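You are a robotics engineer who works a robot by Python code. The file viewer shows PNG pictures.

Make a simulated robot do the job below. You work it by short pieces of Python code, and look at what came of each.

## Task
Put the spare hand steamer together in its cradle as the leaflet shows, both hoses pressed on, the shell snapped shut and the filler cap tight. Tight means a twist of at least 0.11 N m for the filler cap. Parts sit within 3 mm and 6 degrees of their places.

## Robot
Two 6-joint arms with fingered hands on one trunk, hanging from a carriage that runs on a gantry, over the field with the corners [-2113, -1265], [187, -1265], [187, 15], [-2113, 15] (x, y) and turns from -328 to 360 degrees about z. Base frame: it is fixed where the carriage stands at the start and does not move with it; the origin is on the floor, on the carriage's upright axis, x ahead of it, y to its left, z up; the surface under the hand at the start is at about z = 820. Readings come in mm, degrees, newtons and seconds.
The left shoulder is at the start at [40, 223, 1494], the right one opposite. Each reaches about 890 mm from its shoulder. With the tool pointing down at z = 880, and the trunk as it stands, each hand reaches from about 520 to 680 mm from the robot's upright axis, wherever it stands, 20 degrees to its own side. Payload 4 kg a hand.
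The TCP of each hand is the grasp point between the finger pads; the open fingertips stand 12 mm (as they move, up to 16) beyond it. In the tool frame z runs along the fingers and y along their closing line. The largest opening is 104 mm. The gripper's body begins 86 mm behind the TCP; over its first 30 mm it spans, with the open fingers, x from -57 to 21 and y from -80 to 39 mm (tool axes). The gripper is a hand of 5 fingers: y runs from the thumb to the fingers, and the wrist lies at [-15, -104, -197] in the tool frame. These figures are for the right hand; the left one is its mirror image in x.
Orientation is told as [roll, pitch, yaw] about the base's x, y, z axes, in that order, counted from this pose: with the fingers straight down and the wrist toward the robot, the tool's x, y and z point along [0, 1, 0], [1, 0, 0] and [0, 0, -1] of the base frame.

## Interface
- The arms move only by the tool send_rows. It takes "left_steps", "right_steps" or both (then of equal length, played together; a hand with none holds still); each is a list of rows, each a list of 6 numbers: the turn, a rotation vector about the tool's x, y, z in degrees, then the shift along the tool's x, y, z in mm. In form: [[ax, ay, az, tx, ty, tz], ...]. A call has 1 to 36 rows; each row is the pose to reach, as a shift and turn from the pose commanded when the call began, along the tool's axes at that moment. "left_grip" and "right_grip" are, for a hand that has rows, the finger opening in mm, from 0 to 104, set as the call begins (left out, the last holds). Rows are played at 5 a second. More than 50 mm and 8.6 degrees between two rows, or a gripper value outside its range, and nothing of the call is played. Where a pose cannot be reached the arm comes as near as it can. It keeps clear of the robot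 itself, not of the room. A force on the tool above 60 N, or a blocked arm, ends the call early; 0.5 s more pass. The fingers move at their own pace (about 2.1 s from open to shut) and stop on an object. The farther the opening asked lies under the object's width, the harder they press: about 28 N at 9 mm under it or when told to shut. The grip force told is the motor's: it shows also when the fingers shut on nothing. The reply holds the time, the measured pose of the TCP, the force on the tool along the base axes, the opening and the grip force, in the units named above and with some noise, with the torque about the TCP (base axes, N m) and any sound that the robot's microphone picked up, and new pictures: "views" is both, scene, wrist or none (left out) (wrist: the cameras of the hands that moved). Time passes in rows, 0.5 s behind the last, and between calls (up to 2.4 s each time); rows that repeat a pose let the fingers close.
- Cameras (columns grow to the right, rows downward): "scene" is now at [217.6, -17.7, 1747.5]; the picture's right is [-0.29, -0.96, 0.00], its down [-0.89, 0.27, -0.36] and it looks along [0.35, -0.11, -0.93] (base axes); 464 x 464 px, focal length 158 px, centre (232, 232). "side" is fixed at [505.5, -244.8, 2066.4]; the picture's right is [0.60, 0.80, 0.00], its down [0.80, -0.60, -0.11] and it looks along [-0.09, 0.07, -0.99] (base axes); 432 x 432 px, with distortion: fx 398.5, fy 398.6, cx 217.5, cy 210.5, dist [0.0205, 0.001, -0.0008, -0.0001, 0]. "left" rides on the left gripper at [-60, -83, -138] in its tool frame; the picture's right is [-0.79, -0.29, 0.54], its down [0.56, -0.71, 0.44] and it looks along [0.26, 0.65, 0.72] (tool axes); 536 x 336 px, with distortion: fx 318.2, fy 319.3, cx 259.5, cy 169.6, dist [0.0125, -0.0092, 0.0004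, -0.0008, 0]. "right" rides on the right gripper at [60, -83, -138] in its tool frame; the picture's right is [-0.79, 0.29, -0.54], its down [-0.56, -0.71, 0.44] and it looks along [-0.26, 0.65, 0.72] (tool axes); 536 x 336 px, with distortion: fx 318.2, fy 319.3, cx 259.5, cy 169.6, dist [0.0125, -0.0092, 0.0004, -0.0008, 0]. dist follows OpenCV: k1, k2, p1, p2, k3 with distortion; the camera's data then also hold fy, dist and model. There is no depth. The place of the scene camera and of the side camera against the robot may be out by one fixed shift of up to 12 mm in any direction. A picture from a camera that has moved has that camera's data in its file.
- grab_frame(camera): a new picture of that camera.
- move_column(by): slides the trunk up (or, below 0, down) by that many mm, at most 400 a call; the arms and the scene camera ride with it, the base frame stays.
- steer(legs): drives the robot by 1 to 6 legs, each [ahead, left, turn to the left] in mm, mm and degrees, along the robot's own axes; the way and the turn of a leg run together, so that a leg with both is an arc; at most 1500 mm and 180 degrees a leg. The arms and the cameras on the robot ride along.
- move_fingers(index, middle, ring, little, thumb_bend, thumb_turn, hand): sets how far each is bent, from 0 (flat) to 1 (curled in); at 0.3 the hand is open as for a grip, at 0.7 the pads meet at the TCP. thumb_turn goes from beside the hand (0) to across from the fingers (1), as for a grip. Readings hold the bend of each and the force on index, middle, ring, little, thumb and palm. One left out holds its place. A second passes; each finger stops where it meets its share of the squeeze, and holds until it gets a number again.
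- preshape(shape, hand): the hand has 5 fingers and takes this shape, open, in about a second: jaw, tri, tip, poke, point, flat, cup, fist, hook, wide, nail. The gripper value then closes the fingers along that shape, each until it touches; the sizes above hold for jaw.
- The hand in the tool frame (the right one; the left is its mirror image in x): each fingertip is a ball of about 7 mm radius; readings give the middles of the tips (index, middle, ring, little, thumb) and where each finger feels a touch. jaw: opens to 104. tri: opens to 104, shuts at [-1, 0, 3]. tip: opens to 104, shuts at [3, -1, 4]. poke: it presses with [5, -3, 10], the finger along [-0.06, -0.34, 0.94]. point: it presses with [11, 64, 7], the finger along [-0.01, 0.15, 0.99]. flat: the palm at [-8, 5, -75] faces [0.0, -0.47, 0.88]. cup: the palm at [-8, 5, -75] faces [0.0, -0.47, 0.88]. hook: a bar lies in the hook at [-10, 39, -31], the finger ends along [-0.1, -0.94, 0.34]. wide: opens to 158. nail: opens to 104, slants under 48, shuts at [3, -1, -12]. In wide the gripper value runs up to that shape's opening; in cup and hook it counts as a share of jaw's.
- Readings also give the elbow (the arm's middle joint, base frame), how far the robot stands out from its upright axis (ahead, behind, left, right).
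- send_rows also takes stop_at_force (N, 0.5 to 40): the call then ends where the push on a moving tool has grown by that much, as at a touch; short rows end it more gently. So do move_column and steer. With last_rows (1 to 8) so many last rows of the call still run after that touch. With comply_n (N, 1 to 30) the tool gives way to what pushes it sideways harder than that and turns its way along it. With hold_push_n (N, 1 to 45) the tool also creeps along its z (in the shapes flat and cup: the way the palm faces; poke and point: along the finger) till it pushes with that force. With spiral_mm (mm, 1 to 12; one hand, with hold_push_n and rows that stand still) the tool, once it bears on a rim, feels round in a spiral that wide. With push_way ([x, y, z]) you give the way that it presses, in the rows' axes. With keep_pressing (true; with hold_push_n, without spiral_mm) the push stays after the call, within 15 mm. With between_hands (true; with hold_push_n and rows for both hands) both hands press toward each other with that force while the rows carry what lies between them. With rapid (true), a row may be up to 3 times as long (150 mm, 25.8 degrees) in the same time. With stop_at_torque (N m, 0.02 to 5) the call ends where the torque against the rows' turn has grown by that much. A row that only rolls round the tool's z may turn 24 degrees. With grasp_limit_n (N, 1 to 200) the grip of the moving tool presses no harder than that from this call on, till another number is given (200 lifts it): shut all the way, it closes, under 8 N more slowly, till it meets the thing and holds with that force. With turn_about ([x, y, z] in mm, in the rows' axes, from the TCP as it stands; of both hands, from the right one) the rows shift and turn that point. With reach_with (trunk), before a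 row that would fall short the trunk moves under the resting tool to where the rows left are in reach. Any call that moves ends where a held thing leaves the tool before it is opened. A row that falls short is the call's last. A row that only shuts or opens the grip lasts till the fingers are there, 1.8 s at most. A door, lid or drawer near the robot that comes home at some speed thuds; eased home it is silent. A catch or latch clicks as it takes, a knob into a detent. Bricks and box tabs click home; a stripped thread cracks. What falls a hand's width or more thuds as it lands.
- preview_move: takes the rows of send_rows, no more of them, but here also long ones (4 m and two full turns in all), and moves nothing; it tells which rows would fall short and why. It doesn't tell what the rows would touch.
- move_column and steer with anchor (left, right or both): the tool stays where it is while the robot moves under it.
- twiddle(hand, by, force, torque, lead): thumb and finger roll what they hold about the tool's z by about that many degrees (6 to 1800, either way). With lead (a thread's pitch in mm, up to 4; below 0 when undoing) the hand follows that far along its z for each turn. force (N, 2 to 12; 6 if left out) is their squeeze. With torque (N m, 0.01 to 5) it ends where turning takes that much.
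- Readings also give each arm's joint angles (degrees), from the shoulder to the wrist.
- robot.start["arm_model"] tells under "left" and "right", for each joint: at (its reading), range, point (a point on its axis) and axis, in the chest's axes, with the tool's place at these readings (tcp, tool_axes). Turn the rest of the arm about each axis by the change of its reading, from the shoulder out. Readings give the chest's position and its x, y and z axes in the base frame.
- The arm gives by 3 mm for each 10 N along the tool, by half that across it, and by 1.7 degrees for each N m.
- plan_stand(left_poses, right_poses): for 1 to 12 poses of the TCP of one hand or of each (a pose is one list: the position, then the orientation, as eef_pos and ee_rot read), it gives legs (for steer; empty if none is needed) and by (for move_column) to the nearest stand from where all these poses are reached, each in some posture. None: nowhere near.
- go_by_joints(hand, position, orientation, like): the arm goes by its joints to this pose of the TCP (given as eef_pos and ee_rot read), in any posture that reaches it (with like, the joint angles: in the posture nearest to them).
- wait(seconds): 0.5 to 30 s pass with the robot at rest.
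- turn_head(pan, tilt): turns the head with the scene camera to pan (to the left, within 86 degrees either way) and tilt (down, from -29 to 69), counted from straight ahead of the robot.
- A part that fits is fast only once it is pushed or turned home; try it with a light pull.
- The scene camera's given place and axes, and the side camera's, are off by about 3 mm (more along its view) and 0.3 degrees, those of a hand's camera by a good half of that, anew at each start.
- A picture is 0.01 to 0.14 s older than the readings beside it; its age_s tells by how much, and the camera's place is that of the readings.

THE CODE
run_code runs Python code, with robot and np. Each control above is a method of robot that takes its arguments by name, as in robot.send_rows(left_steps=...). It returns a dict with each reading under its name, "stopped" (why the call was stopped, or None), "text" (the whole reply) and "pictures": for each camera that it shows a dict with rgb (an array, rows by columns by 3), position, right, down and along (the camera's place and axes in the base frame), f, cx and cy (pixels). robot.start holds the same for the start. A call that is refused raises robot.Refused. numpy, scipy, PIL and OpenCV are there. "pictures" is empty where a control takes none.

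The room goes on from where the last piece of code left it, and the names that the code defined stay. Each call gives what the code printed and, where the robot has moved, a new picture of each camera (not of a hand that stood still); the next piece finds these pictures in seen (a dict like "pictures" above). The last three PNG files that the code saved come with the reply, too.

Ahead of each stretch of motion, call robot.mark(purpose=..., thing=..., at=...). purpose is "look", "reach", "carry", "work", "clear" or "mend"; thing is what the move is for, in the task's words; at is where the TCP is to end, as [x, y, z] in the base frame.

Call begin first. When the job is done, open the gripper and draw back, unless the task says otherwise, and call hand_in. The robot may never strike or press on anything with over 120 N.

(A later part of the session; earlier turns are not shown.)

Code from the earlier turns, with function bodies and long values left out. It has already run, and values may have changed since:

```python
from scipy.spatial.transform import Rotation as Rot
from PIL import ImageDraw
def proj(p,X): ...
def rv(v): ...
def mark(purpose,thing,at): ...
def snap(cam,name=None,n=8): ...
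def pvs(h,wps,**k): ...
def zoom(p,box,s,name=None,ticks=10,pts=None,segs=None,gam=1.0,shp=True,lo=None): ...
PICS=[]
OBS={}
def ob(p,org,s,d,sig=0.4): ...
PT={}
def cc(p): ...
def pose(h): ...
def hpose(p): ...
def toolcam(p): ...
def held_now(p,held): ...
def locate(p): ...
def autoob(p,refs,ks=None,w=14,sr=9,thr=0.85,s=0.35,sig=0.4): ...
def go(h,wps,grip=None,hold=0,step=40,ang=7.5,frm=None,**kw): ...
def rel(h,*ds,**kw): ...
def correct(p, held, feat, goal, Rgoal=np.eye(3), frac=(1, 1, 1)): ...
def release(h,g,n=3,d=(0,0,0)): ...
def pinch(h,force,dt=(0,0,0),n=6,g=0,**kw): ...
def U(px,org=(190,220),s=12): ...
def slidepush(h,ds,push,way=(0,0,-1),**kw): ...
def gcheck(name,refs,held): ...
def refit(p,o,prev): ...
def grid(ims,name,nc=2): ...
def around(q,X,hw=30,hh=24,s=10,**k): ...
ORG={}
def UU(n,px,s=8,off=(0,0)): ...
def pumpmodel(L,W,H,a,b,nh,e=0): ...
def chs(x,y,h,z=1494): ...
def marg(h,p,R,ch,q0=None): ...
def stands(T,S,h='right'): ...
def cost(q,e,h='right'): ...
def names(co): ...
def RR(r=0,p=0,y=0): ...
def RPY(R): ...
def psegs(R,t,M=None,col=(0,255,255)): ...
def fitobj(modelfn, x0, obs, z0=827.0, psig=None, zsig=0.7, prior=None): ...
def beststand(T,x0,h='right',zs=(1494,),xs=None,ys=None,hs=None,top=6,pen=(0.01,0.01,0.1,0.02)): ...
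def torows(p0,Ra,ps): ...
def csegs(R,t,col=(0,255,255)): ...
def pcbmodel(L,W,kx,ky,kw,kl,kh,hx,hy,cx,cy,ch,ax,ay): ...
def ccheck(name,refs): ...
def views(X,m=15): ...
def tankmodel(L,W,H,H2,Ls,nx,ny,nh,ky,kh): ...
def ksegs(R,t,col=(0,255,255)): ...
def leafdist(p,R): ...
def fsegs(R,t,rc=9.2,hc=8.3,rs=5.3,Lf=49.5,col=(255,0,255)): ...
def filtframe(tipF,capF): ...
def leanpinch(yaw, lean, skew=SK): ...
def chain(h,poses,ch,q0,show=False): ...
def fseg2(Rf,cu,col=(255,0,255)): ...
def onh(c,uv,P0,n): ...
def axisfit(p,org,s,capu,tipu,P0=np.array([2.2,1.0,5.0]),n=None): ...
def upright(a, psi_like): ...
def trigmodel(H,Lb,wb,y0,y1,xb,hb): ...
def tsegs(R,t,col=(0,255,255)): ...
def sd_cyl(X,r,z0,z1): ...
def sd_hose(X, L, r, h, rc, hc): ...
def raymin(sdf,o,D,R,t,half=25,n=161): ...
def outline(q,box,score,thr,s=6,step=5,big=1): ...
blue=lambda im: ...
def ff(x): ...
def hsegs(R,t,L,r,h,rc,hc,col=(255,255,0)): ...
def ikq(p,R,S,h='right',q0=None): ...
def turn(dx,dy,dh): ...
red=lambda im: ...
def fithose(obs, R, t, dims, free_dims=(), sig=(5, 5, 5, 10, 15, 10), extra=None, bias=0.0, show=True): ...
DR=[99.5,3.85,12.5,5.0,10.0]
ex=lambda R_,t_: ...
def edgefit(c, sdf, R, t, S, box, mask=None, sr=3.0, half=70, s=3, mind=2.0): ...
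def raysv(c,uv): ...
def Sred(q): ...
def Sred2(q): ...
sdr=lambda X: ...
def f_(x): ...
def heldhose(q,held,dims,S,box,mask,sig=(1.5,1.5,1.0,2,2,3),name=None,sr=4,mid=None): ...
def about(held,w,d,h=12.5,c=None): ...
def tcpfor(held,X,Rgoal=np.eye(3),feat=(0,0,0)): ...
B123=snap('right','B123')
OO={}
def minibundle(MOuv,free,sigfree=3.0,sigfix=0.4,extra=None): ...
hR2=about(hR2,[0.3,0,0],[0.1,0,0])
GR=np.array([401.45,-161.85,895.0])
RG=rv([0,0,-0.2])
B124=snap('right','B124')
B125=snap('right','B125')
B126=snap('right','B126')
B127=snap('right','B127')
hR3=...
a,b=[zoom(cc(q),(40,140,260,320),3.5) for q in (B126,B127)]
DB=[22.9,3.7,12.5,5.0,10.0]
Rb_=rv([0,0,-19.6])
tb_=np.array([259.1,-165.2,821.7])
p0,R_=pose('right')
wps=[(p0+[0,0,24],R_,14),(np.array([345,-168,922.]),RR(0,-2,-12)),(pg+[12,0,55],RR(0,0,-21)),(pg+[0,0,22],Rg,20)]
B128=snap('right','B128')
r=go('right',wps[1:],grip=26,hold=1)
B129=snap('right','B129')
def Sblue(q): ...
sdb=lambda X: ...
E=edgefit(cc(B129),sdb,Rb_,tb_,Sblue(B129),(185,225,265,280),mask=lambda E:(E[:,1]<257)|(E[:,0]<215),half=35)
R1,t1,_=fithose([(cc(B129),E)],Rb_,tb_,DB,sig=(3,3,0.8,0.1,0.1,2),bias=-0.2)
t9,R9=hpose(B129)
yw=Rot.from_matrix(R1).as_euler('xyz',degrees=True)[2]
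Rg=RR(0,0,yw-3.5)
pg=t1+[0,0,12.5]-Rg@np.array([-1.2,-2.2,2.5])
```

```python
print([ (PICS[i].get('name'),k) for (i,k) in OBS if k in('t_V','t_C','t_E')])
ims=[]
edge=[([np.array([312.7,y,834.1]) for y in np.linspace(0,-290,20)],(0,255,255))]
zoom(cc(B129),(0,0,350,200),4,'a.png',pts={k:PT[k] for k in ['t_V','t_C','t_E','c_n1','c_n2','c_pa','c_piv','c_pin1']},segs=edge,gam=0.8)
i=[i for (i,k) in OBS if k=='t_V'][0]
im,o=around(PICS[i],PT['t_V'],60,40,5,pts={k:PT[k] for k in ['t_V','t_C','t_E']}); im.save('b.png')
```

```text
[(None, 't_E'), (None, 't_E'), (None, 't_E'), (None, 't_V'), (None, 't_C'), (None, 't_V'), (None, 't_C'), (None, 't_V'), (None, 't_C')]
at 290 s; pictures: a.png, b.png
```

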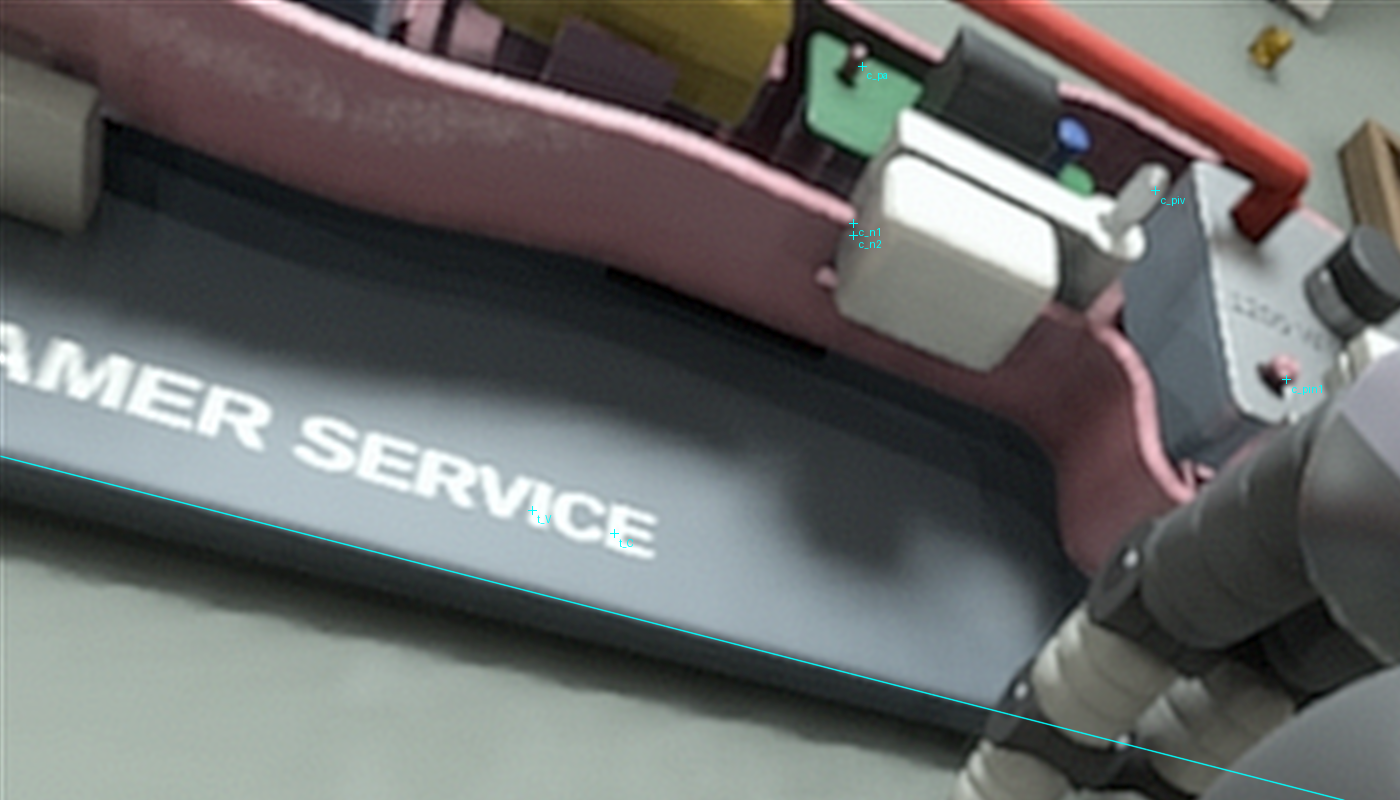

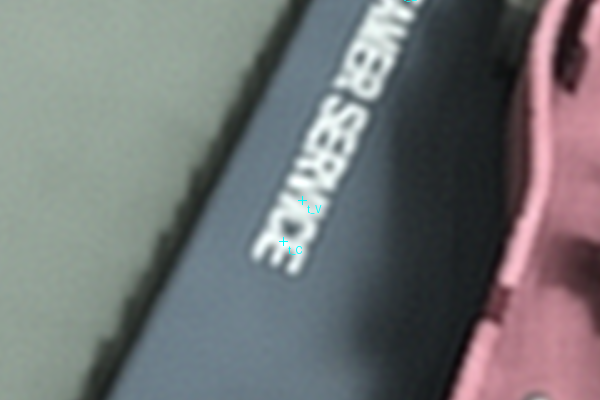

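```python
r=rel('right',(1.9,-2.6,-12),(1.9,-2.6,-22.2),step=12,hold=1)
B130=snap('right','B130')
t0_,R0_=hpose(B130); print(t0_)
g=t1+(t0_-(t9+[1.9,-2.6,-22.2]))
E=edgefit(cc(B130),sdb,R1,g,Sblue(B130),(200,205,290,275),mask=lambda E:(E[:,1]<256)&(E[:,0]<268),half=35,sr=4)
R2,t2,_=fithose([(cc(B130),E)],R1,g,DB,sig=(3,3,0.8,0.1,0.1,2),bias=-0.2)
print('axis in tool',R0_.T@(R2@np.array([0,0,12.5])+t2-t0_))
im=zoom(cc(B130),(180,170,320,310),7,segs=hsegs(R2,t2,*DB)); d=ImageDraw.Draw(im)
for u in (E-(180,170))*7: d.ellipse((u[0]-1,u[1]-1,u[0]+1,u[1]+1),fill=(0,255,0))
im.save('a.png')
```

```text
right t 291.9 p [262.8, -165.9, 836.9] rot [-0.1, 0.0, -23.7] F [0.2, -0.3, 0.4] T [0.02, -0.01, -0.02] open 26.2 gf 0.1 ff [0.0, 0.0, 0.0, 0.0, 0.0, 0.1]
[ 262.72 -166.5   838.03]
x [ 0.01  1.15 -0.11  0.02  0.01  2.53 -1.79] +- [0.3 0.5 0.7 0.1 0.1 0.8 0.1] rms 1.03 | t [ 260.03 -165.59  822.02] rot [  0.    0.  -17.4] [22.9  3.7 12.5  5.  10. ]
axis in tool [-0.25 -2.83  3.5 ]
at 292 s; pictures: scene, right, side, a.png
```

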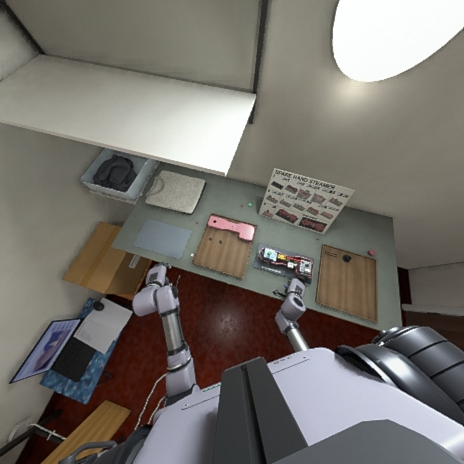

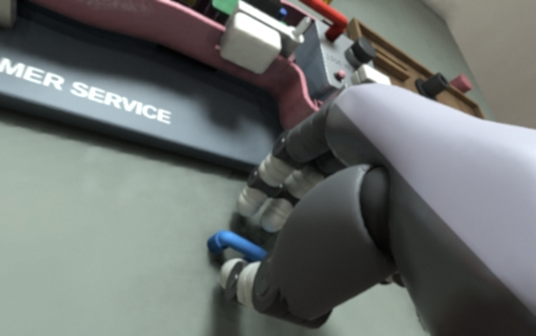

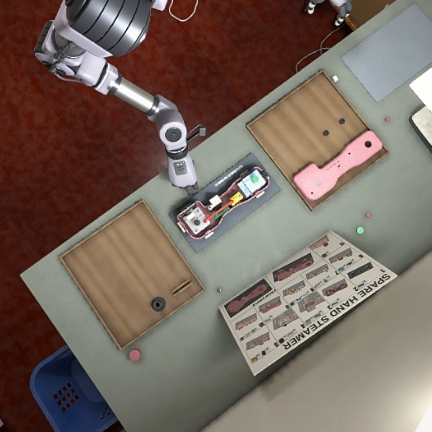

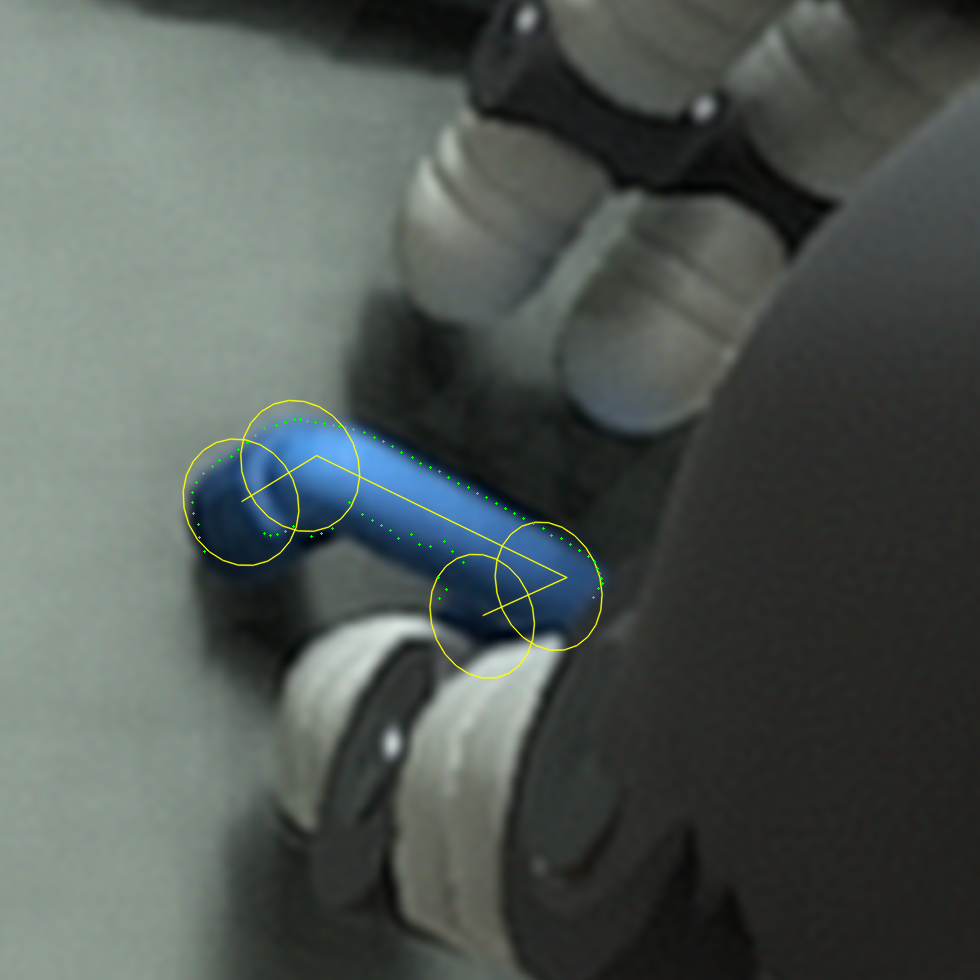

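```python
def Sblue(q):
    a=q['rgb'].astype(float); return 200*np.minimum((a[...,2]-a[...,0])/(a.sum(-1)+40),0.2)
g=t2+[-0.8,0,0]
for it in range(2):
    E=edgefit(cc(B130),sdb,R1,g,Sblue(B130),(200,205,290,275),mask=lambda E:(E[:,1]<257)&(E[:,0]<268),half=35,sr=3)
    R2,g,_=fithose([(cc(B130),E)],R1,np.r_[g[:2],822],DB,sig=(3,3,0.8,0.1,0.1,2),bias=0.)
ax=R0_.T@(R2@np.array([0,0,12.5])+g-t0_); print('axis in tool',ax)
dt=np.array([np.clip(ax[0]+1.2,-1,1),np.clip(ax[1]+2.5,-1.5,1.5),0.5]); print(dt)
r=pinch('right',15,dt=dt,n=6)
B131=snap('right','B131')
hB=(R0_.T@R2,R0_.T@(g-t0_)-dt)
hB1=heldhose(B131,hB,DB,Sblue(B131),(190,195,290,285),lambda E:(E[:,0]<226)&(E[:,1]<258),sig=(1.5,1.5,0.6,5,1,4),name='a.png',sr=3)
```

```text
x [ 0.28 -1.06 -0.6   0.    0.02  2.82 -0.01] +- [0.4 0.5 1.  0.1 0.1 0.8 0.1] rms 1.01 | t [ 259.5  -166.65  821.4 ] rot [ -0.    0.  -17.1] [22.9  3.7 12.5  5.  10. ]
x [-0.3   0.11 -0.14 -0.    0.03  1.59  0.1 ] +- [0.3 0.4 0.8 0.1 0.1 0.8 0.1] rms 0.91 | t [ 259.2  -166.54  821.86] rot [ -0.    0.  -18.3] [22.9  3.7 12.5  5.  10. ]
axis in tool [-1.44 -3.21  3.66]
[-0.24 -0.71  0.5 ]
right t 294.1 p [262.9, -166.4, 835.6] rot [-0.1, 0.0, -23.7] F [0.1, 0.0, 0.5] T [0.0, -0.02, -0.02] open 4.8 gf 15.1 ff [7.0, 6.7, 0.1, 0.0, 13.2, 0.0]
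  tips [[6.4, 7.7, 3.0], [-9.4, 6.8, 4.2], [-26.1, -7.1, -63.4], [-41.5, -8.5, -67.3], [0.5, -9.1, 2.6]]
x [-0.46  3.67 -0.21  1.   -0.11  2.15 -0.11] +- [0.3 0.9 0.6 3.8 0.9 3.4 0.3] rms 0.61 | t [-1.68  0.91 15.44] rot [180.   -1.2  86.8] [22.9  3.7 12.5  5.  10. ]
rel. turn (tool) [ 1.2 -0.1 -3.2] axis mid [-1.7  1.2  2.9]
at 294 s; pictures: scene, right, side, a.png
```

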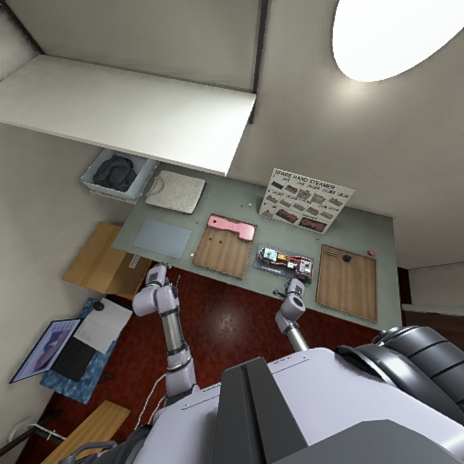

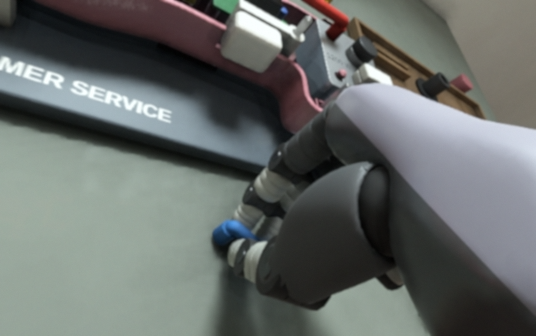

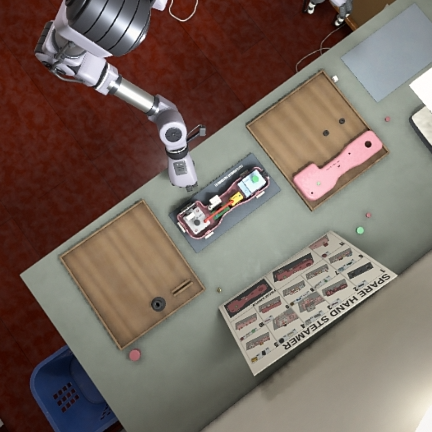

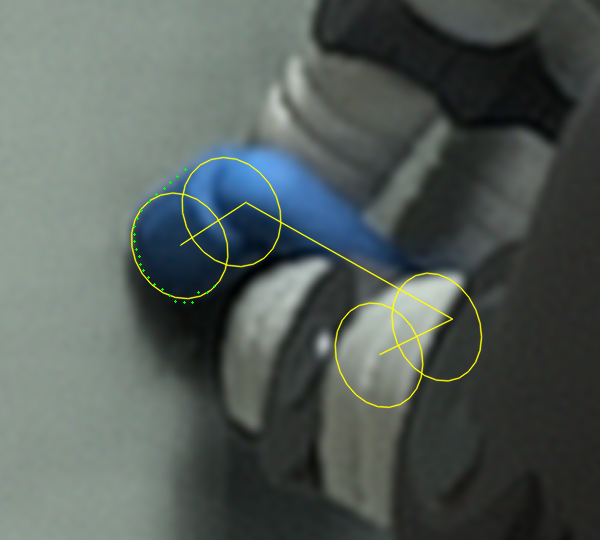

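```python
mark('carry','blue hose',(402,-72,898))
r=rel('right',(0,0,12),(0,0,45),step=20,hold=1); print(r['right_fingertips'],r['right_touch'])
B132=snap('right','B132',n=16)
a,b=[zoom(toolcam(q),(200,205,275,270),8,gam=0.8) for q in (B131,B132)]; grid([a,b],'a.png')
```

```text
right t 295.1 p [262.4, -167.2, 878.5] rot [-0.1, 0.0, -23.7] F [0.1, 0.0, -0.4] T [0.03, 0.02, 0.0] open 4.8 gf 15.2 ff [7.1, 6.6, 0.1, 0.0, 13.2, 0.1]
[[6.4, 7.7, 3.0], [-9.4, 6.8, 4.2], [-27.6, -5.2, -65.1], [-43.3, -6.3, -71.4], [0.5, -9.1, 2.6]] [[6.7, 4.1, 3.0], [-11.0, 2.8, 4.0], None, None, [-1.4, -4.7, 2.5]]
at 295 s; pictures: scene, right, side, a.png
```

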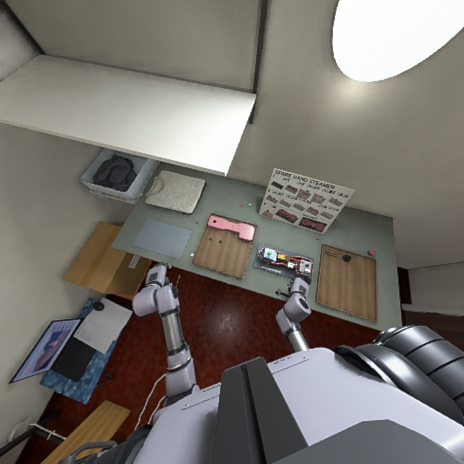

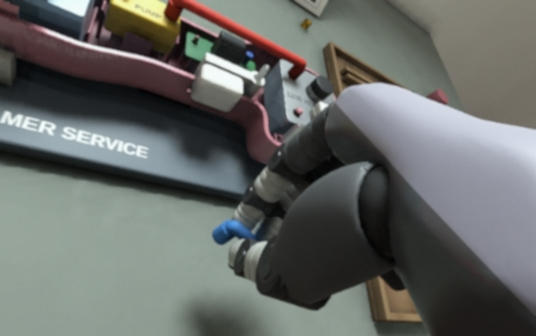

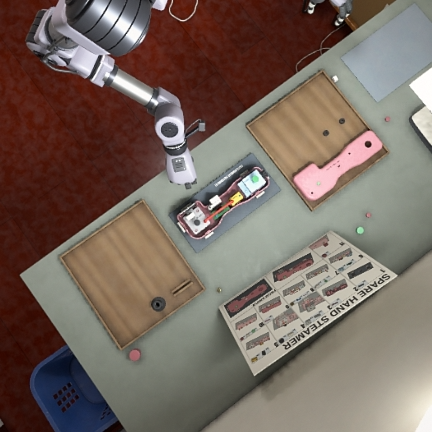

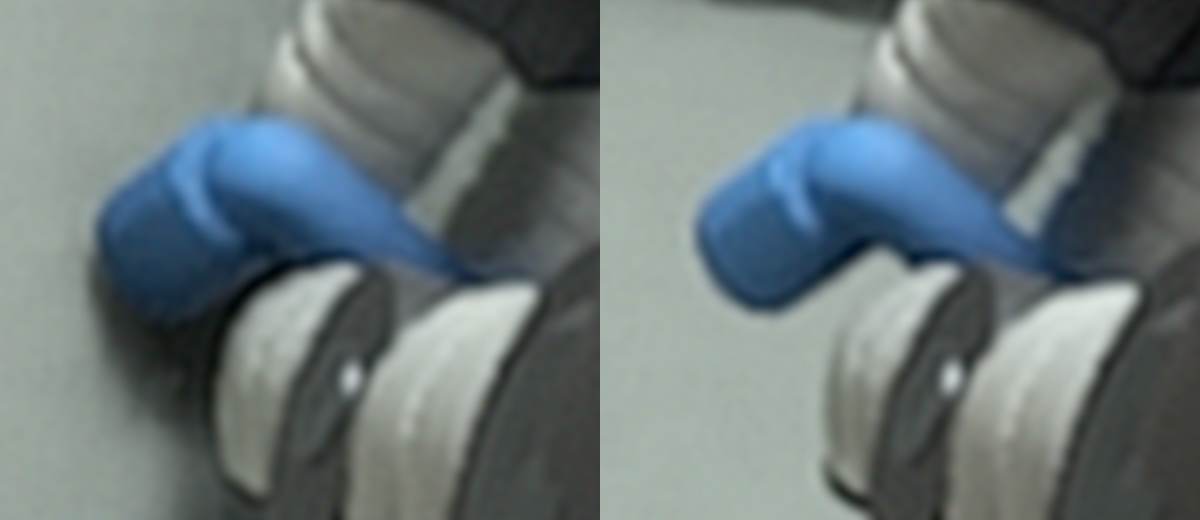

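```python
FT=np.array([[6.4,7.7,3.2],[-9.4,6.9,3.8],[0.3,-9.1,2.6]]); dF=np.array([4.05,4.1,4.6])
exB=lambda R_,t_:(sd_hose((FT-t_)@R_,*DB)-dF)/0.5
g0=about(hB,[0,0,7],[0,2.3,0])
mk=lambda E:((E[:,0]<233)&(E[:,1]<226))|((E[:,0]<238)&(E[:,1]>=226))|((E[:,0]<240)&(E[:,1]<222))
a=heldhose(B132,g0,DB,Sblue(B132),(195,200,285,280),mk,sig=(1.5,1.5,0.7,10,2,6),name='a.png',sr=4,mid=exB)
hB2=heldhose(B132,a,DB,Sblue(B132),(195,200,285,280),mk,sig=(1.5,1.5,0.7,10,2,6),name='a.png',sr=2,mid=exB); print(exB(*hB2)*.5)
```

```text
x [ 0.18  0.35 -1.66  9.51  1.19  5.33 -0.46] +- [0.6 0.8 1.7 1.8 1.  1.5 0.2] rms 0.64 | t [-0.66 -1.94 13.82] rot [-179.5   -9.8   97. ] [22.9  3.7 12.5  5.  10. ]
rel. turn (tool) [9.7 1.1 7. ] axis mid [-1.   0.1  1.5]
x [ 0.23 -0.1  -0.71  3.22  0.82 -0.45 -0.64] +- [0.4 0.5 1.  2.1 1.  1.4 0.2] rms 0.49 | t [-0.28 -2.73 12.96] rot [-179.1  -13.    96.4] [22.9  3.7 12.5  5.  10. ]
rel. turn (tool) [13.   1.7  6.5] axis mid [-0.8  0.1  0.8]
[-0.71  0.17  1.09]
at 295 s; pictures: a.png
```

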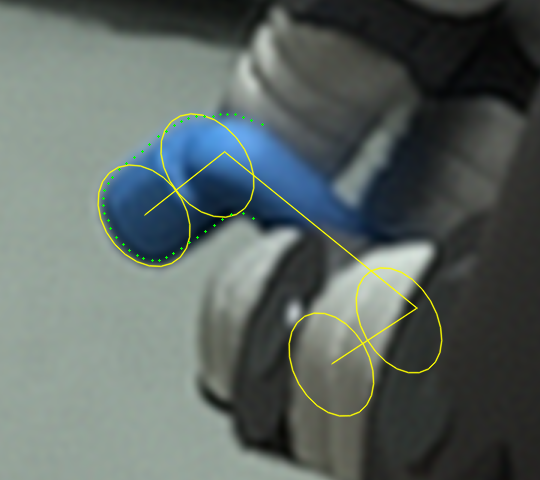

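```python
tc=toolcam(B132); A_=B132['rgb'].astype(float)
g1=about(hB,[10,0,10],[0,2.6,-1.2]); print((g1[0]@np.array([0,0,12.5])+g1[1]).round(1))
R_,t_=a
for it in range(3):
    Ea=edgefit(tc,sdb,R_,t_,-A_[...,0],(200,205,260,260),mask=lambda E:((E[:,0]<227)|((E[:,1]>232)&(E[:,0]<240))),half=35,sr=2)
    Eb=edgefit(tc,sdb,R_,t_,A_[...,2]-A_[...,0],(200,205,260,260),mask=lambda E:((E[:,0]>=224)&(E[:,1]<226)&(E[:,0]<238)),half=35,sr=2)
    E=np.r_[Ea,Eb]
    R_,t_,_=fithose([(tc,E)],*g1,DB,sig=(1.0,1.5,0.8,10,2,5),bias=-0.2,extra=exB)
hB2=(R_,t_); print(Rot.from_matrix(R_@RR(0,0,0)).as_rotvec(degrees=True).round(1),(R_@np.array([0,0,12.5])+t_).round(1),exB(R_,t_)*.5)
im=zoom(tc,(200,205,275,270),12,segs=hsegs(R_,t_,*DB),gam=0.8); d=ImageDraw.Draw(im)
for u in (E-(200,205))*12: d.ellipse((u[0]-2,u[1]-2,u[0]+2,u[1]+2),fill=(0,255,0))
im.save('a.png')
GB=np.array([401.2,-72.2,895.]); pt_,Rt2=tcpfor(hB2,GB); print(pt_,RPY(Rt2)); S=(-44,11,33.7)
print(*ikq(pt_,Rt2,S),*ikq(pt_+[0,0,20],Rt2,S),*ikq(pt_-[0,0,13],Rt2,S))
```

```text
[-1.2  0.1  2. ]
x [ 0.19 -0.25 -1.02  0.94  0.89  0.79 -0.4 ] +- [0.4 0.5 1.1 1.9 0.9 1.4 0.2] rms 0.54 | t [-0.59 -2.55 13.2 ] rot [-179.1  -11.2   95.3] [22.9  3.7 12.5  5.  10. ]
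x [ 0.28 -0.3  -1.31  0.81  0.79  0.36 -0.42] +- [0.4 0.5 1.1 1.8 0.9 1.4 0.1] rms 0.46 | t [-0.54 -2.57 12.92] rot [-179.2  -11.    94.9] [22.9  3.7 12.5  5.  10. ]
x [ 0.25 -0.24 -1.2   1.4   0.83  0.58 -0.43] +- [0.4 0.5 1.1 1.9 0.9 1.4 0.2] rms 0.45 | t [-0.55 -2.63 13.01] rot [-179.2  -11.6   95.1] [22.9  3.7 12.5  5.  10. ]
[11.6  1.3  5.2] [-0.9 -0.1  0.8] [-0.5   0.06  0.93]
[401.1  -71.23 908.25] [ -1.85 -11.52   5.39]
[-29.  -2.  98. -46. -33.  57.] 0.0 [-29.  -3. 103. -42. -36.  52.] 0.0 [-28.  -2.  95. -48. -31.  61.] 0.0
at 295 s; pictures: a.png
```

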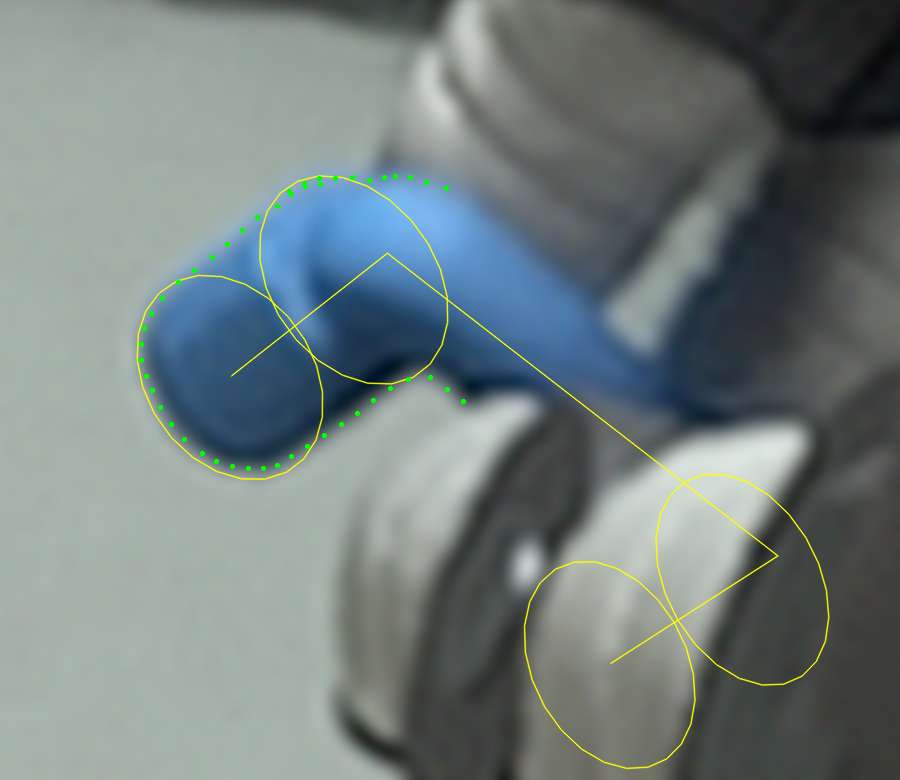

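```python
hB2=about(hB2,[-0.4,-0.5,-0.3],[0,0.1,0.3])
pt_,Rt2=tcpfor(hB2,GB+[0,0,5]); print(pt_,RPY(Rt2))
wps=[(np.array([300,-135,918.]),RR(0,-4,-14),28),(np.array([372,-82,922.]),RR(-1,-10,2),28),(pt_,Rt2,16)]
print(pvs('right',wps))
r=go('right',wps,hold=1)
B133=snap('right','B133')
zoom(cc(B133),(0,60,330,336),3.5,'a.png',segs=hsegs(*held_now(B133,hB2),*DB),pts={k:PT[k] for k in ['k_nip','p_blu','c_n1','c_pa','t_S','t_E','t_V','cr2','cr3']})
```

```text
[400.95 -71.24 913.53] [ -1.29 -11.13   5.07]
every row is in reach
right t 297.6 p [399.7, -71.0, 915.4] rot [-1.0, -10.9, 4.5] F [-0.3, 0.2, -0.1] T [-0.01, 0.03, 0.0] open 4.7 gf 15.0 ff [7.0, 7.1, 0.1, 0.0, 13.5, 0.0]
at 298 s; pictures: scene, right, side, a.png
```

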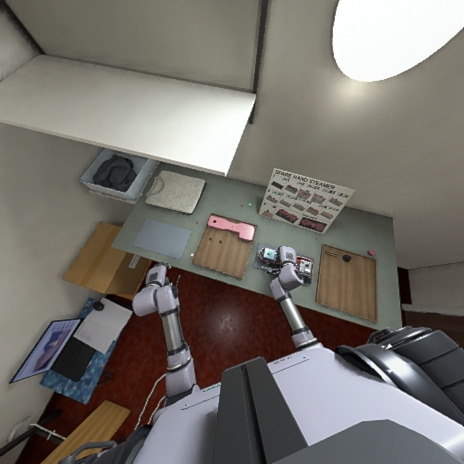

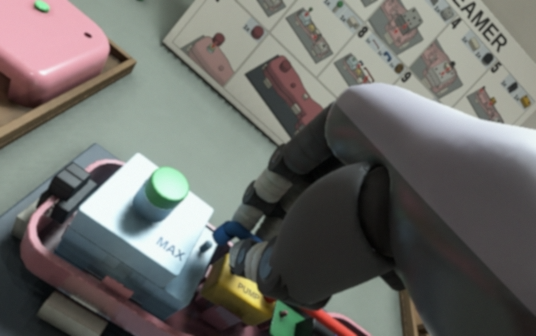

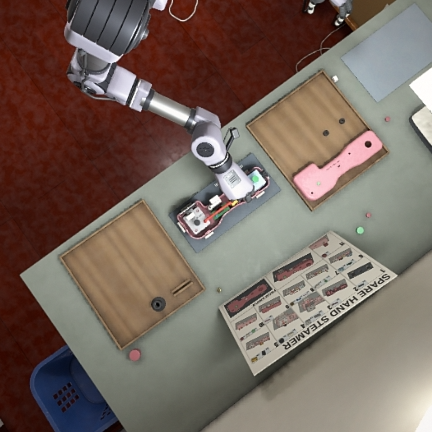

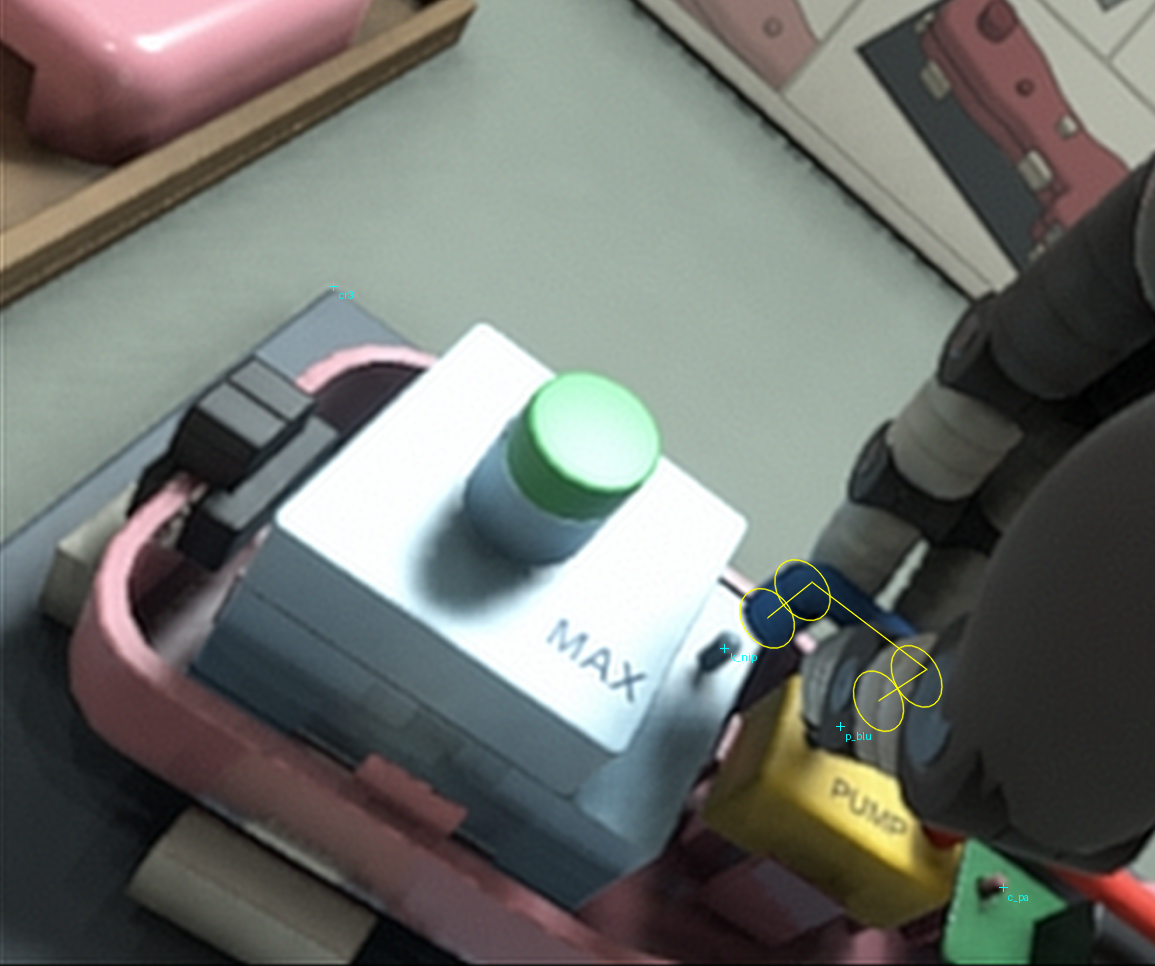

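```python
ims=[]
for k in ['k_nip','c_pa','cr3']:
    im,org=around(B133,PT[k],12,12,14,pts={k:PT[k]},gam=0.8); ims.append(im); OO['B133',k]=org; print(((proj(cc(B133),PT[k])-org)*14).round())
ims.append(zoom(toolcam(B133),(205,215,253,263),7,segs=hsegs(*hB2,*DB),gam=0.6))
grid(ims,'a.png',4); print(hpose(B133)[0])
```

```text
[170. 172.]
[163. 164.]
[174. 164.]
[400.79 -71.26 914.85]
at 298 s; pictures: a.png
```

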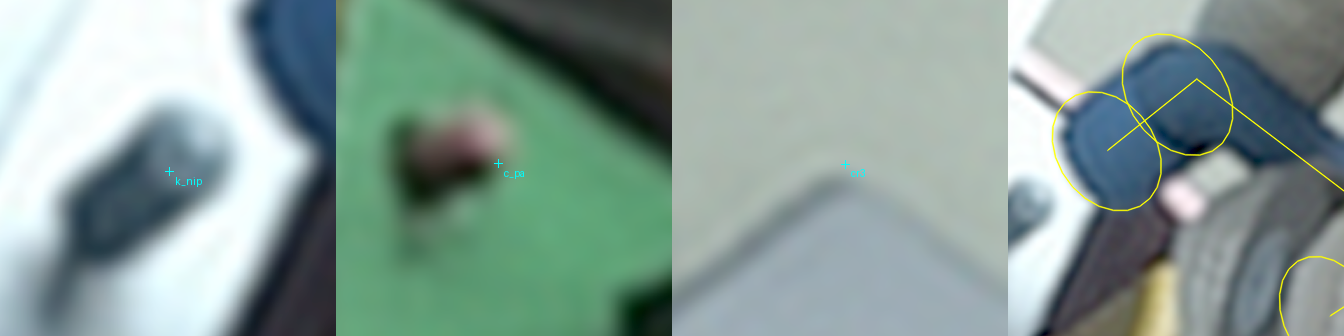

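```python
ob(B133,OO['B133','k_nip'],14,{'k_nip':(178,155)},0.3); ob(B133,OO['B133','c_pa'],14,{'c_pa':(147,134)}); locate(B133)
GB=np.array([401.3,-72.1,894.]); d=correct(B133,hB2,(0,0,0),GB)
r=rel('right',d+[0,0,2.5,0,0,0],d,step=5,hold=1)
B134=snap('right','B134')
autoob(B134,[B133],ks=['k_nip','c_pa'],thr=0.7)
d=correct(B134,hB2,(0,0,0),GB)
zoom(cc(B134),(170,190,330,336),7,'a.png',segs=hsegs(*held_now(B134,hB2),*DB)+[([PT['k_nip']+[0,0,z] for z in (-6,12)],(255,0,255))],pts={k:PT[k] for k in ['k_nip','p_blu','c_pa']},gam=0.75)
```

```text
located [ 0.06  0.46 -0.68 -0.06  0.02 -0.01] rms 0.59
part point [400.1  -72.45 901.45] turn [-0.39 -0.21  0.35] shift [ 1.14  0.44 -7.46]
right t 298.4 p [402.5, -70.6, 904.5] rot [-1.4, -11.0, 5.2] F [0.3, -0.6, 0.7] T [-0.02, -0.01, -0.03] open 4.7 gf 15.1 ff [6.9, 7.0, 0.0, 0.0, 13.5, 0.0]
matched ['c_pa']
part point [401.84 -72.28 892.7 ] turn [ 0.07 -0.01 -0.17] shift [-0.54  0.17  1.3 ]
at 298 s; pictures: scene, right, side, a.png
```

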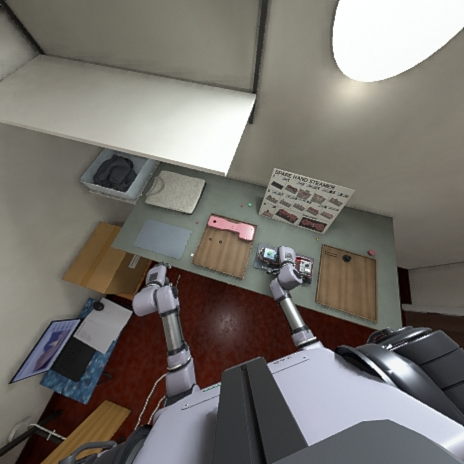

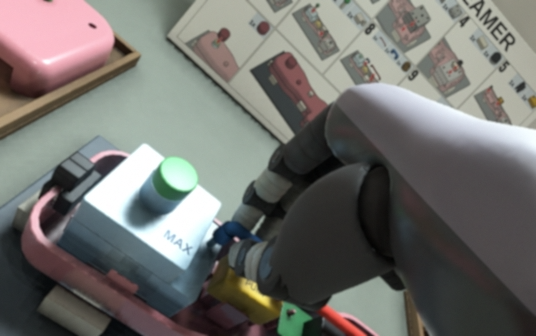

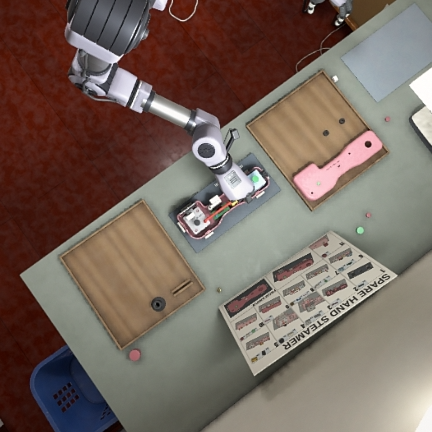

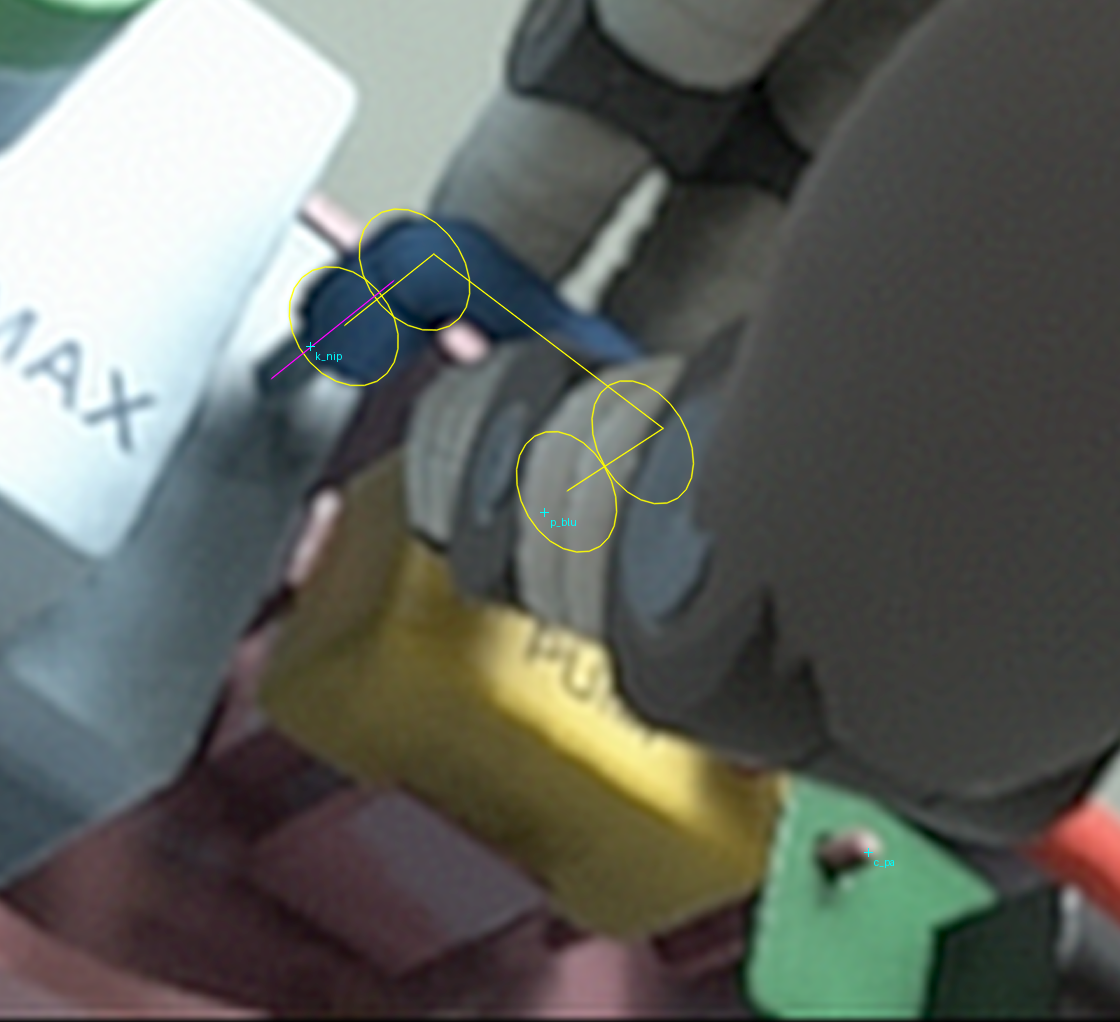

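```python
mark('work','blue hose',(402.5,-70.5,894))
r=rel('right',(0,0.3,-12.5),step=2.5,stop_at_force=5)
B135=snap('right','B135')
autoob(B135,[B134,B133],ks=['c_pa','cr3'],thr=0.7)
d=correct(B135,hB2,(0,0,0),GB)
zoom(cc(B135),(170,190,330,336),7,'a.png',segs=hsegs(*held_now(B135,hB2),*DB)+[([PT['k_nip']+[0,0,z] for z in (-6,12)],(255,0,255))],pts={k:PT[k] for k in ['k_nip','p_blu','c_pa']},gam=0.75)
```

```text
right t 300.0 p [402.3, -71.5, 894.8] rot [-1.4, -11.1, 5.2] F [-0.3, -0.3, 1.6] T [-0.02, -0.01, -0.01] open 4.8 gf 14.9 ff [7.0, 7.3, 0.1, 0.1, 14.4, 0.0]
  | heard: snap
matched []
part point [403.23 -71.68 882.02] turn [ 0.01  0.08 -0.16] shift [-1.91 -0.42 11.98]
at 300 s; pictures: scene, right, side, a.png
```

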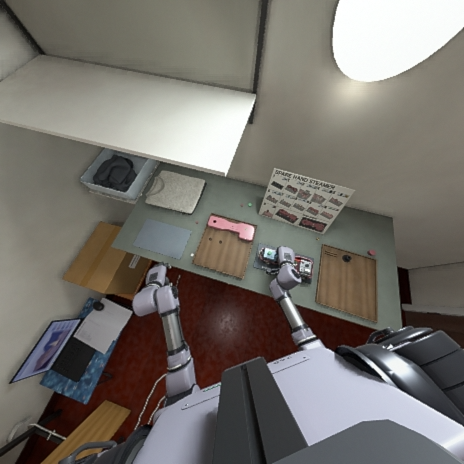

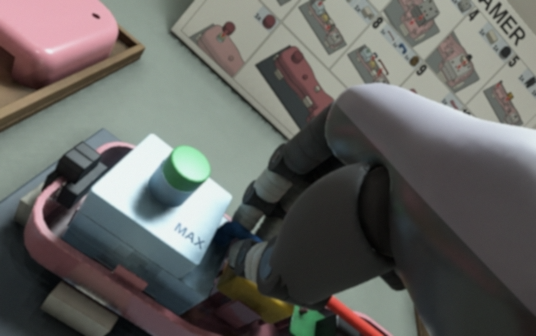

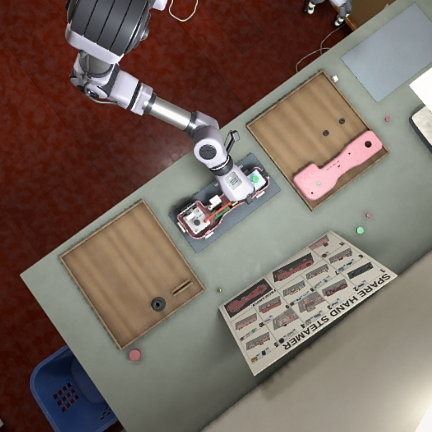

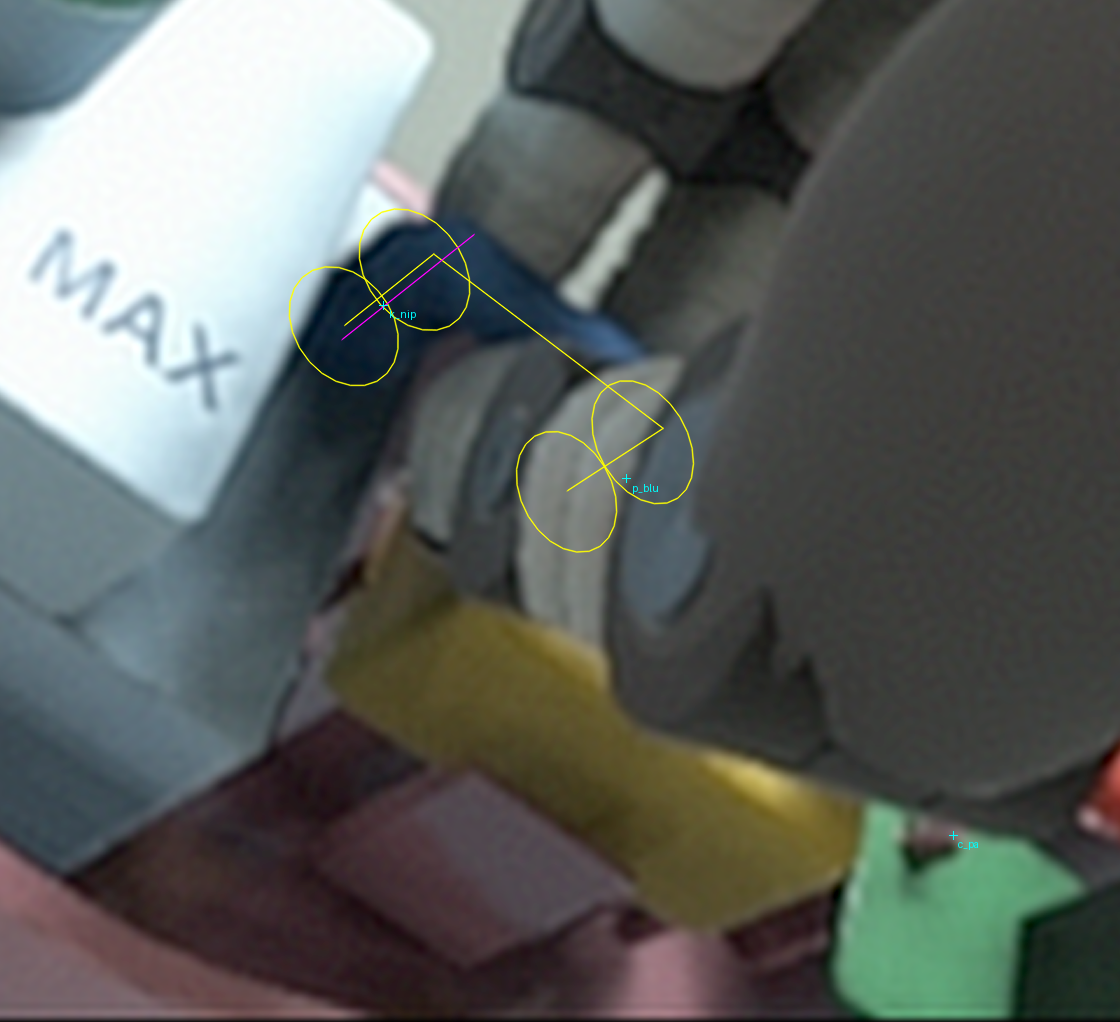

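```python
r=slidepush('right',[(0,0,0)]*3,7)
mark('clear','blue hose',(402,-71,925))
r=release('right',18,n=3,d=(0,0,2.5))
views((593,-303,826))
ims=[]
for n in ['A6','B6','B7','B8','B81','B129','B132']:
    if n in globals():
        im,org=around(globals()[n],(593,-303,826),20,20,10,gam=0.8,pts={n:np.array([593,-303,821.7])}); ims.append(im); ORG[n]=org
grid(ims,'a.png',4)
```

```text
right t 300.8 p [401.8, -71.6, 894.6] rot [-1.4, -11.1, 5.2] F [-1.4, -1.3, 5.2] T [-0.03, 0.01, -0.01] open 5.1 gf 15.2 ff [7.4, 7.6, 0.1, 0.0, 15.8, 0.0]
["right joints allow a turn about the tool's z of: [140.0, -200.0]"]
right t 301.9 p [401.8, -71.7, 895.2] rot [-1.4, -11.0, 5.2] F [0.3, -0.2, 0.4] T [-0.01, -0.04, -0.02] open 16.1 gf 0.0 ff [0.0, 0.1, 0.0, 0.0, 0.0, 0.0]
('A6', [397, 17], [-313, 126, 267])
('B6', [140, 119], [-169, -32, 221])
('B7', [156, 100], [-156, -21, 178])
('B8', [137, 141], [-155, -19, 231])
('B81', [83, 213], [-98, -34, 275])
('B107', [360, 81], [-369, -44, 159])
('B108', [359, 82], [-370, -44, 160])
('B132', [305, 24], [-382, 223, 194])
at 302 s; pictures: scene, right, side, a.png
```

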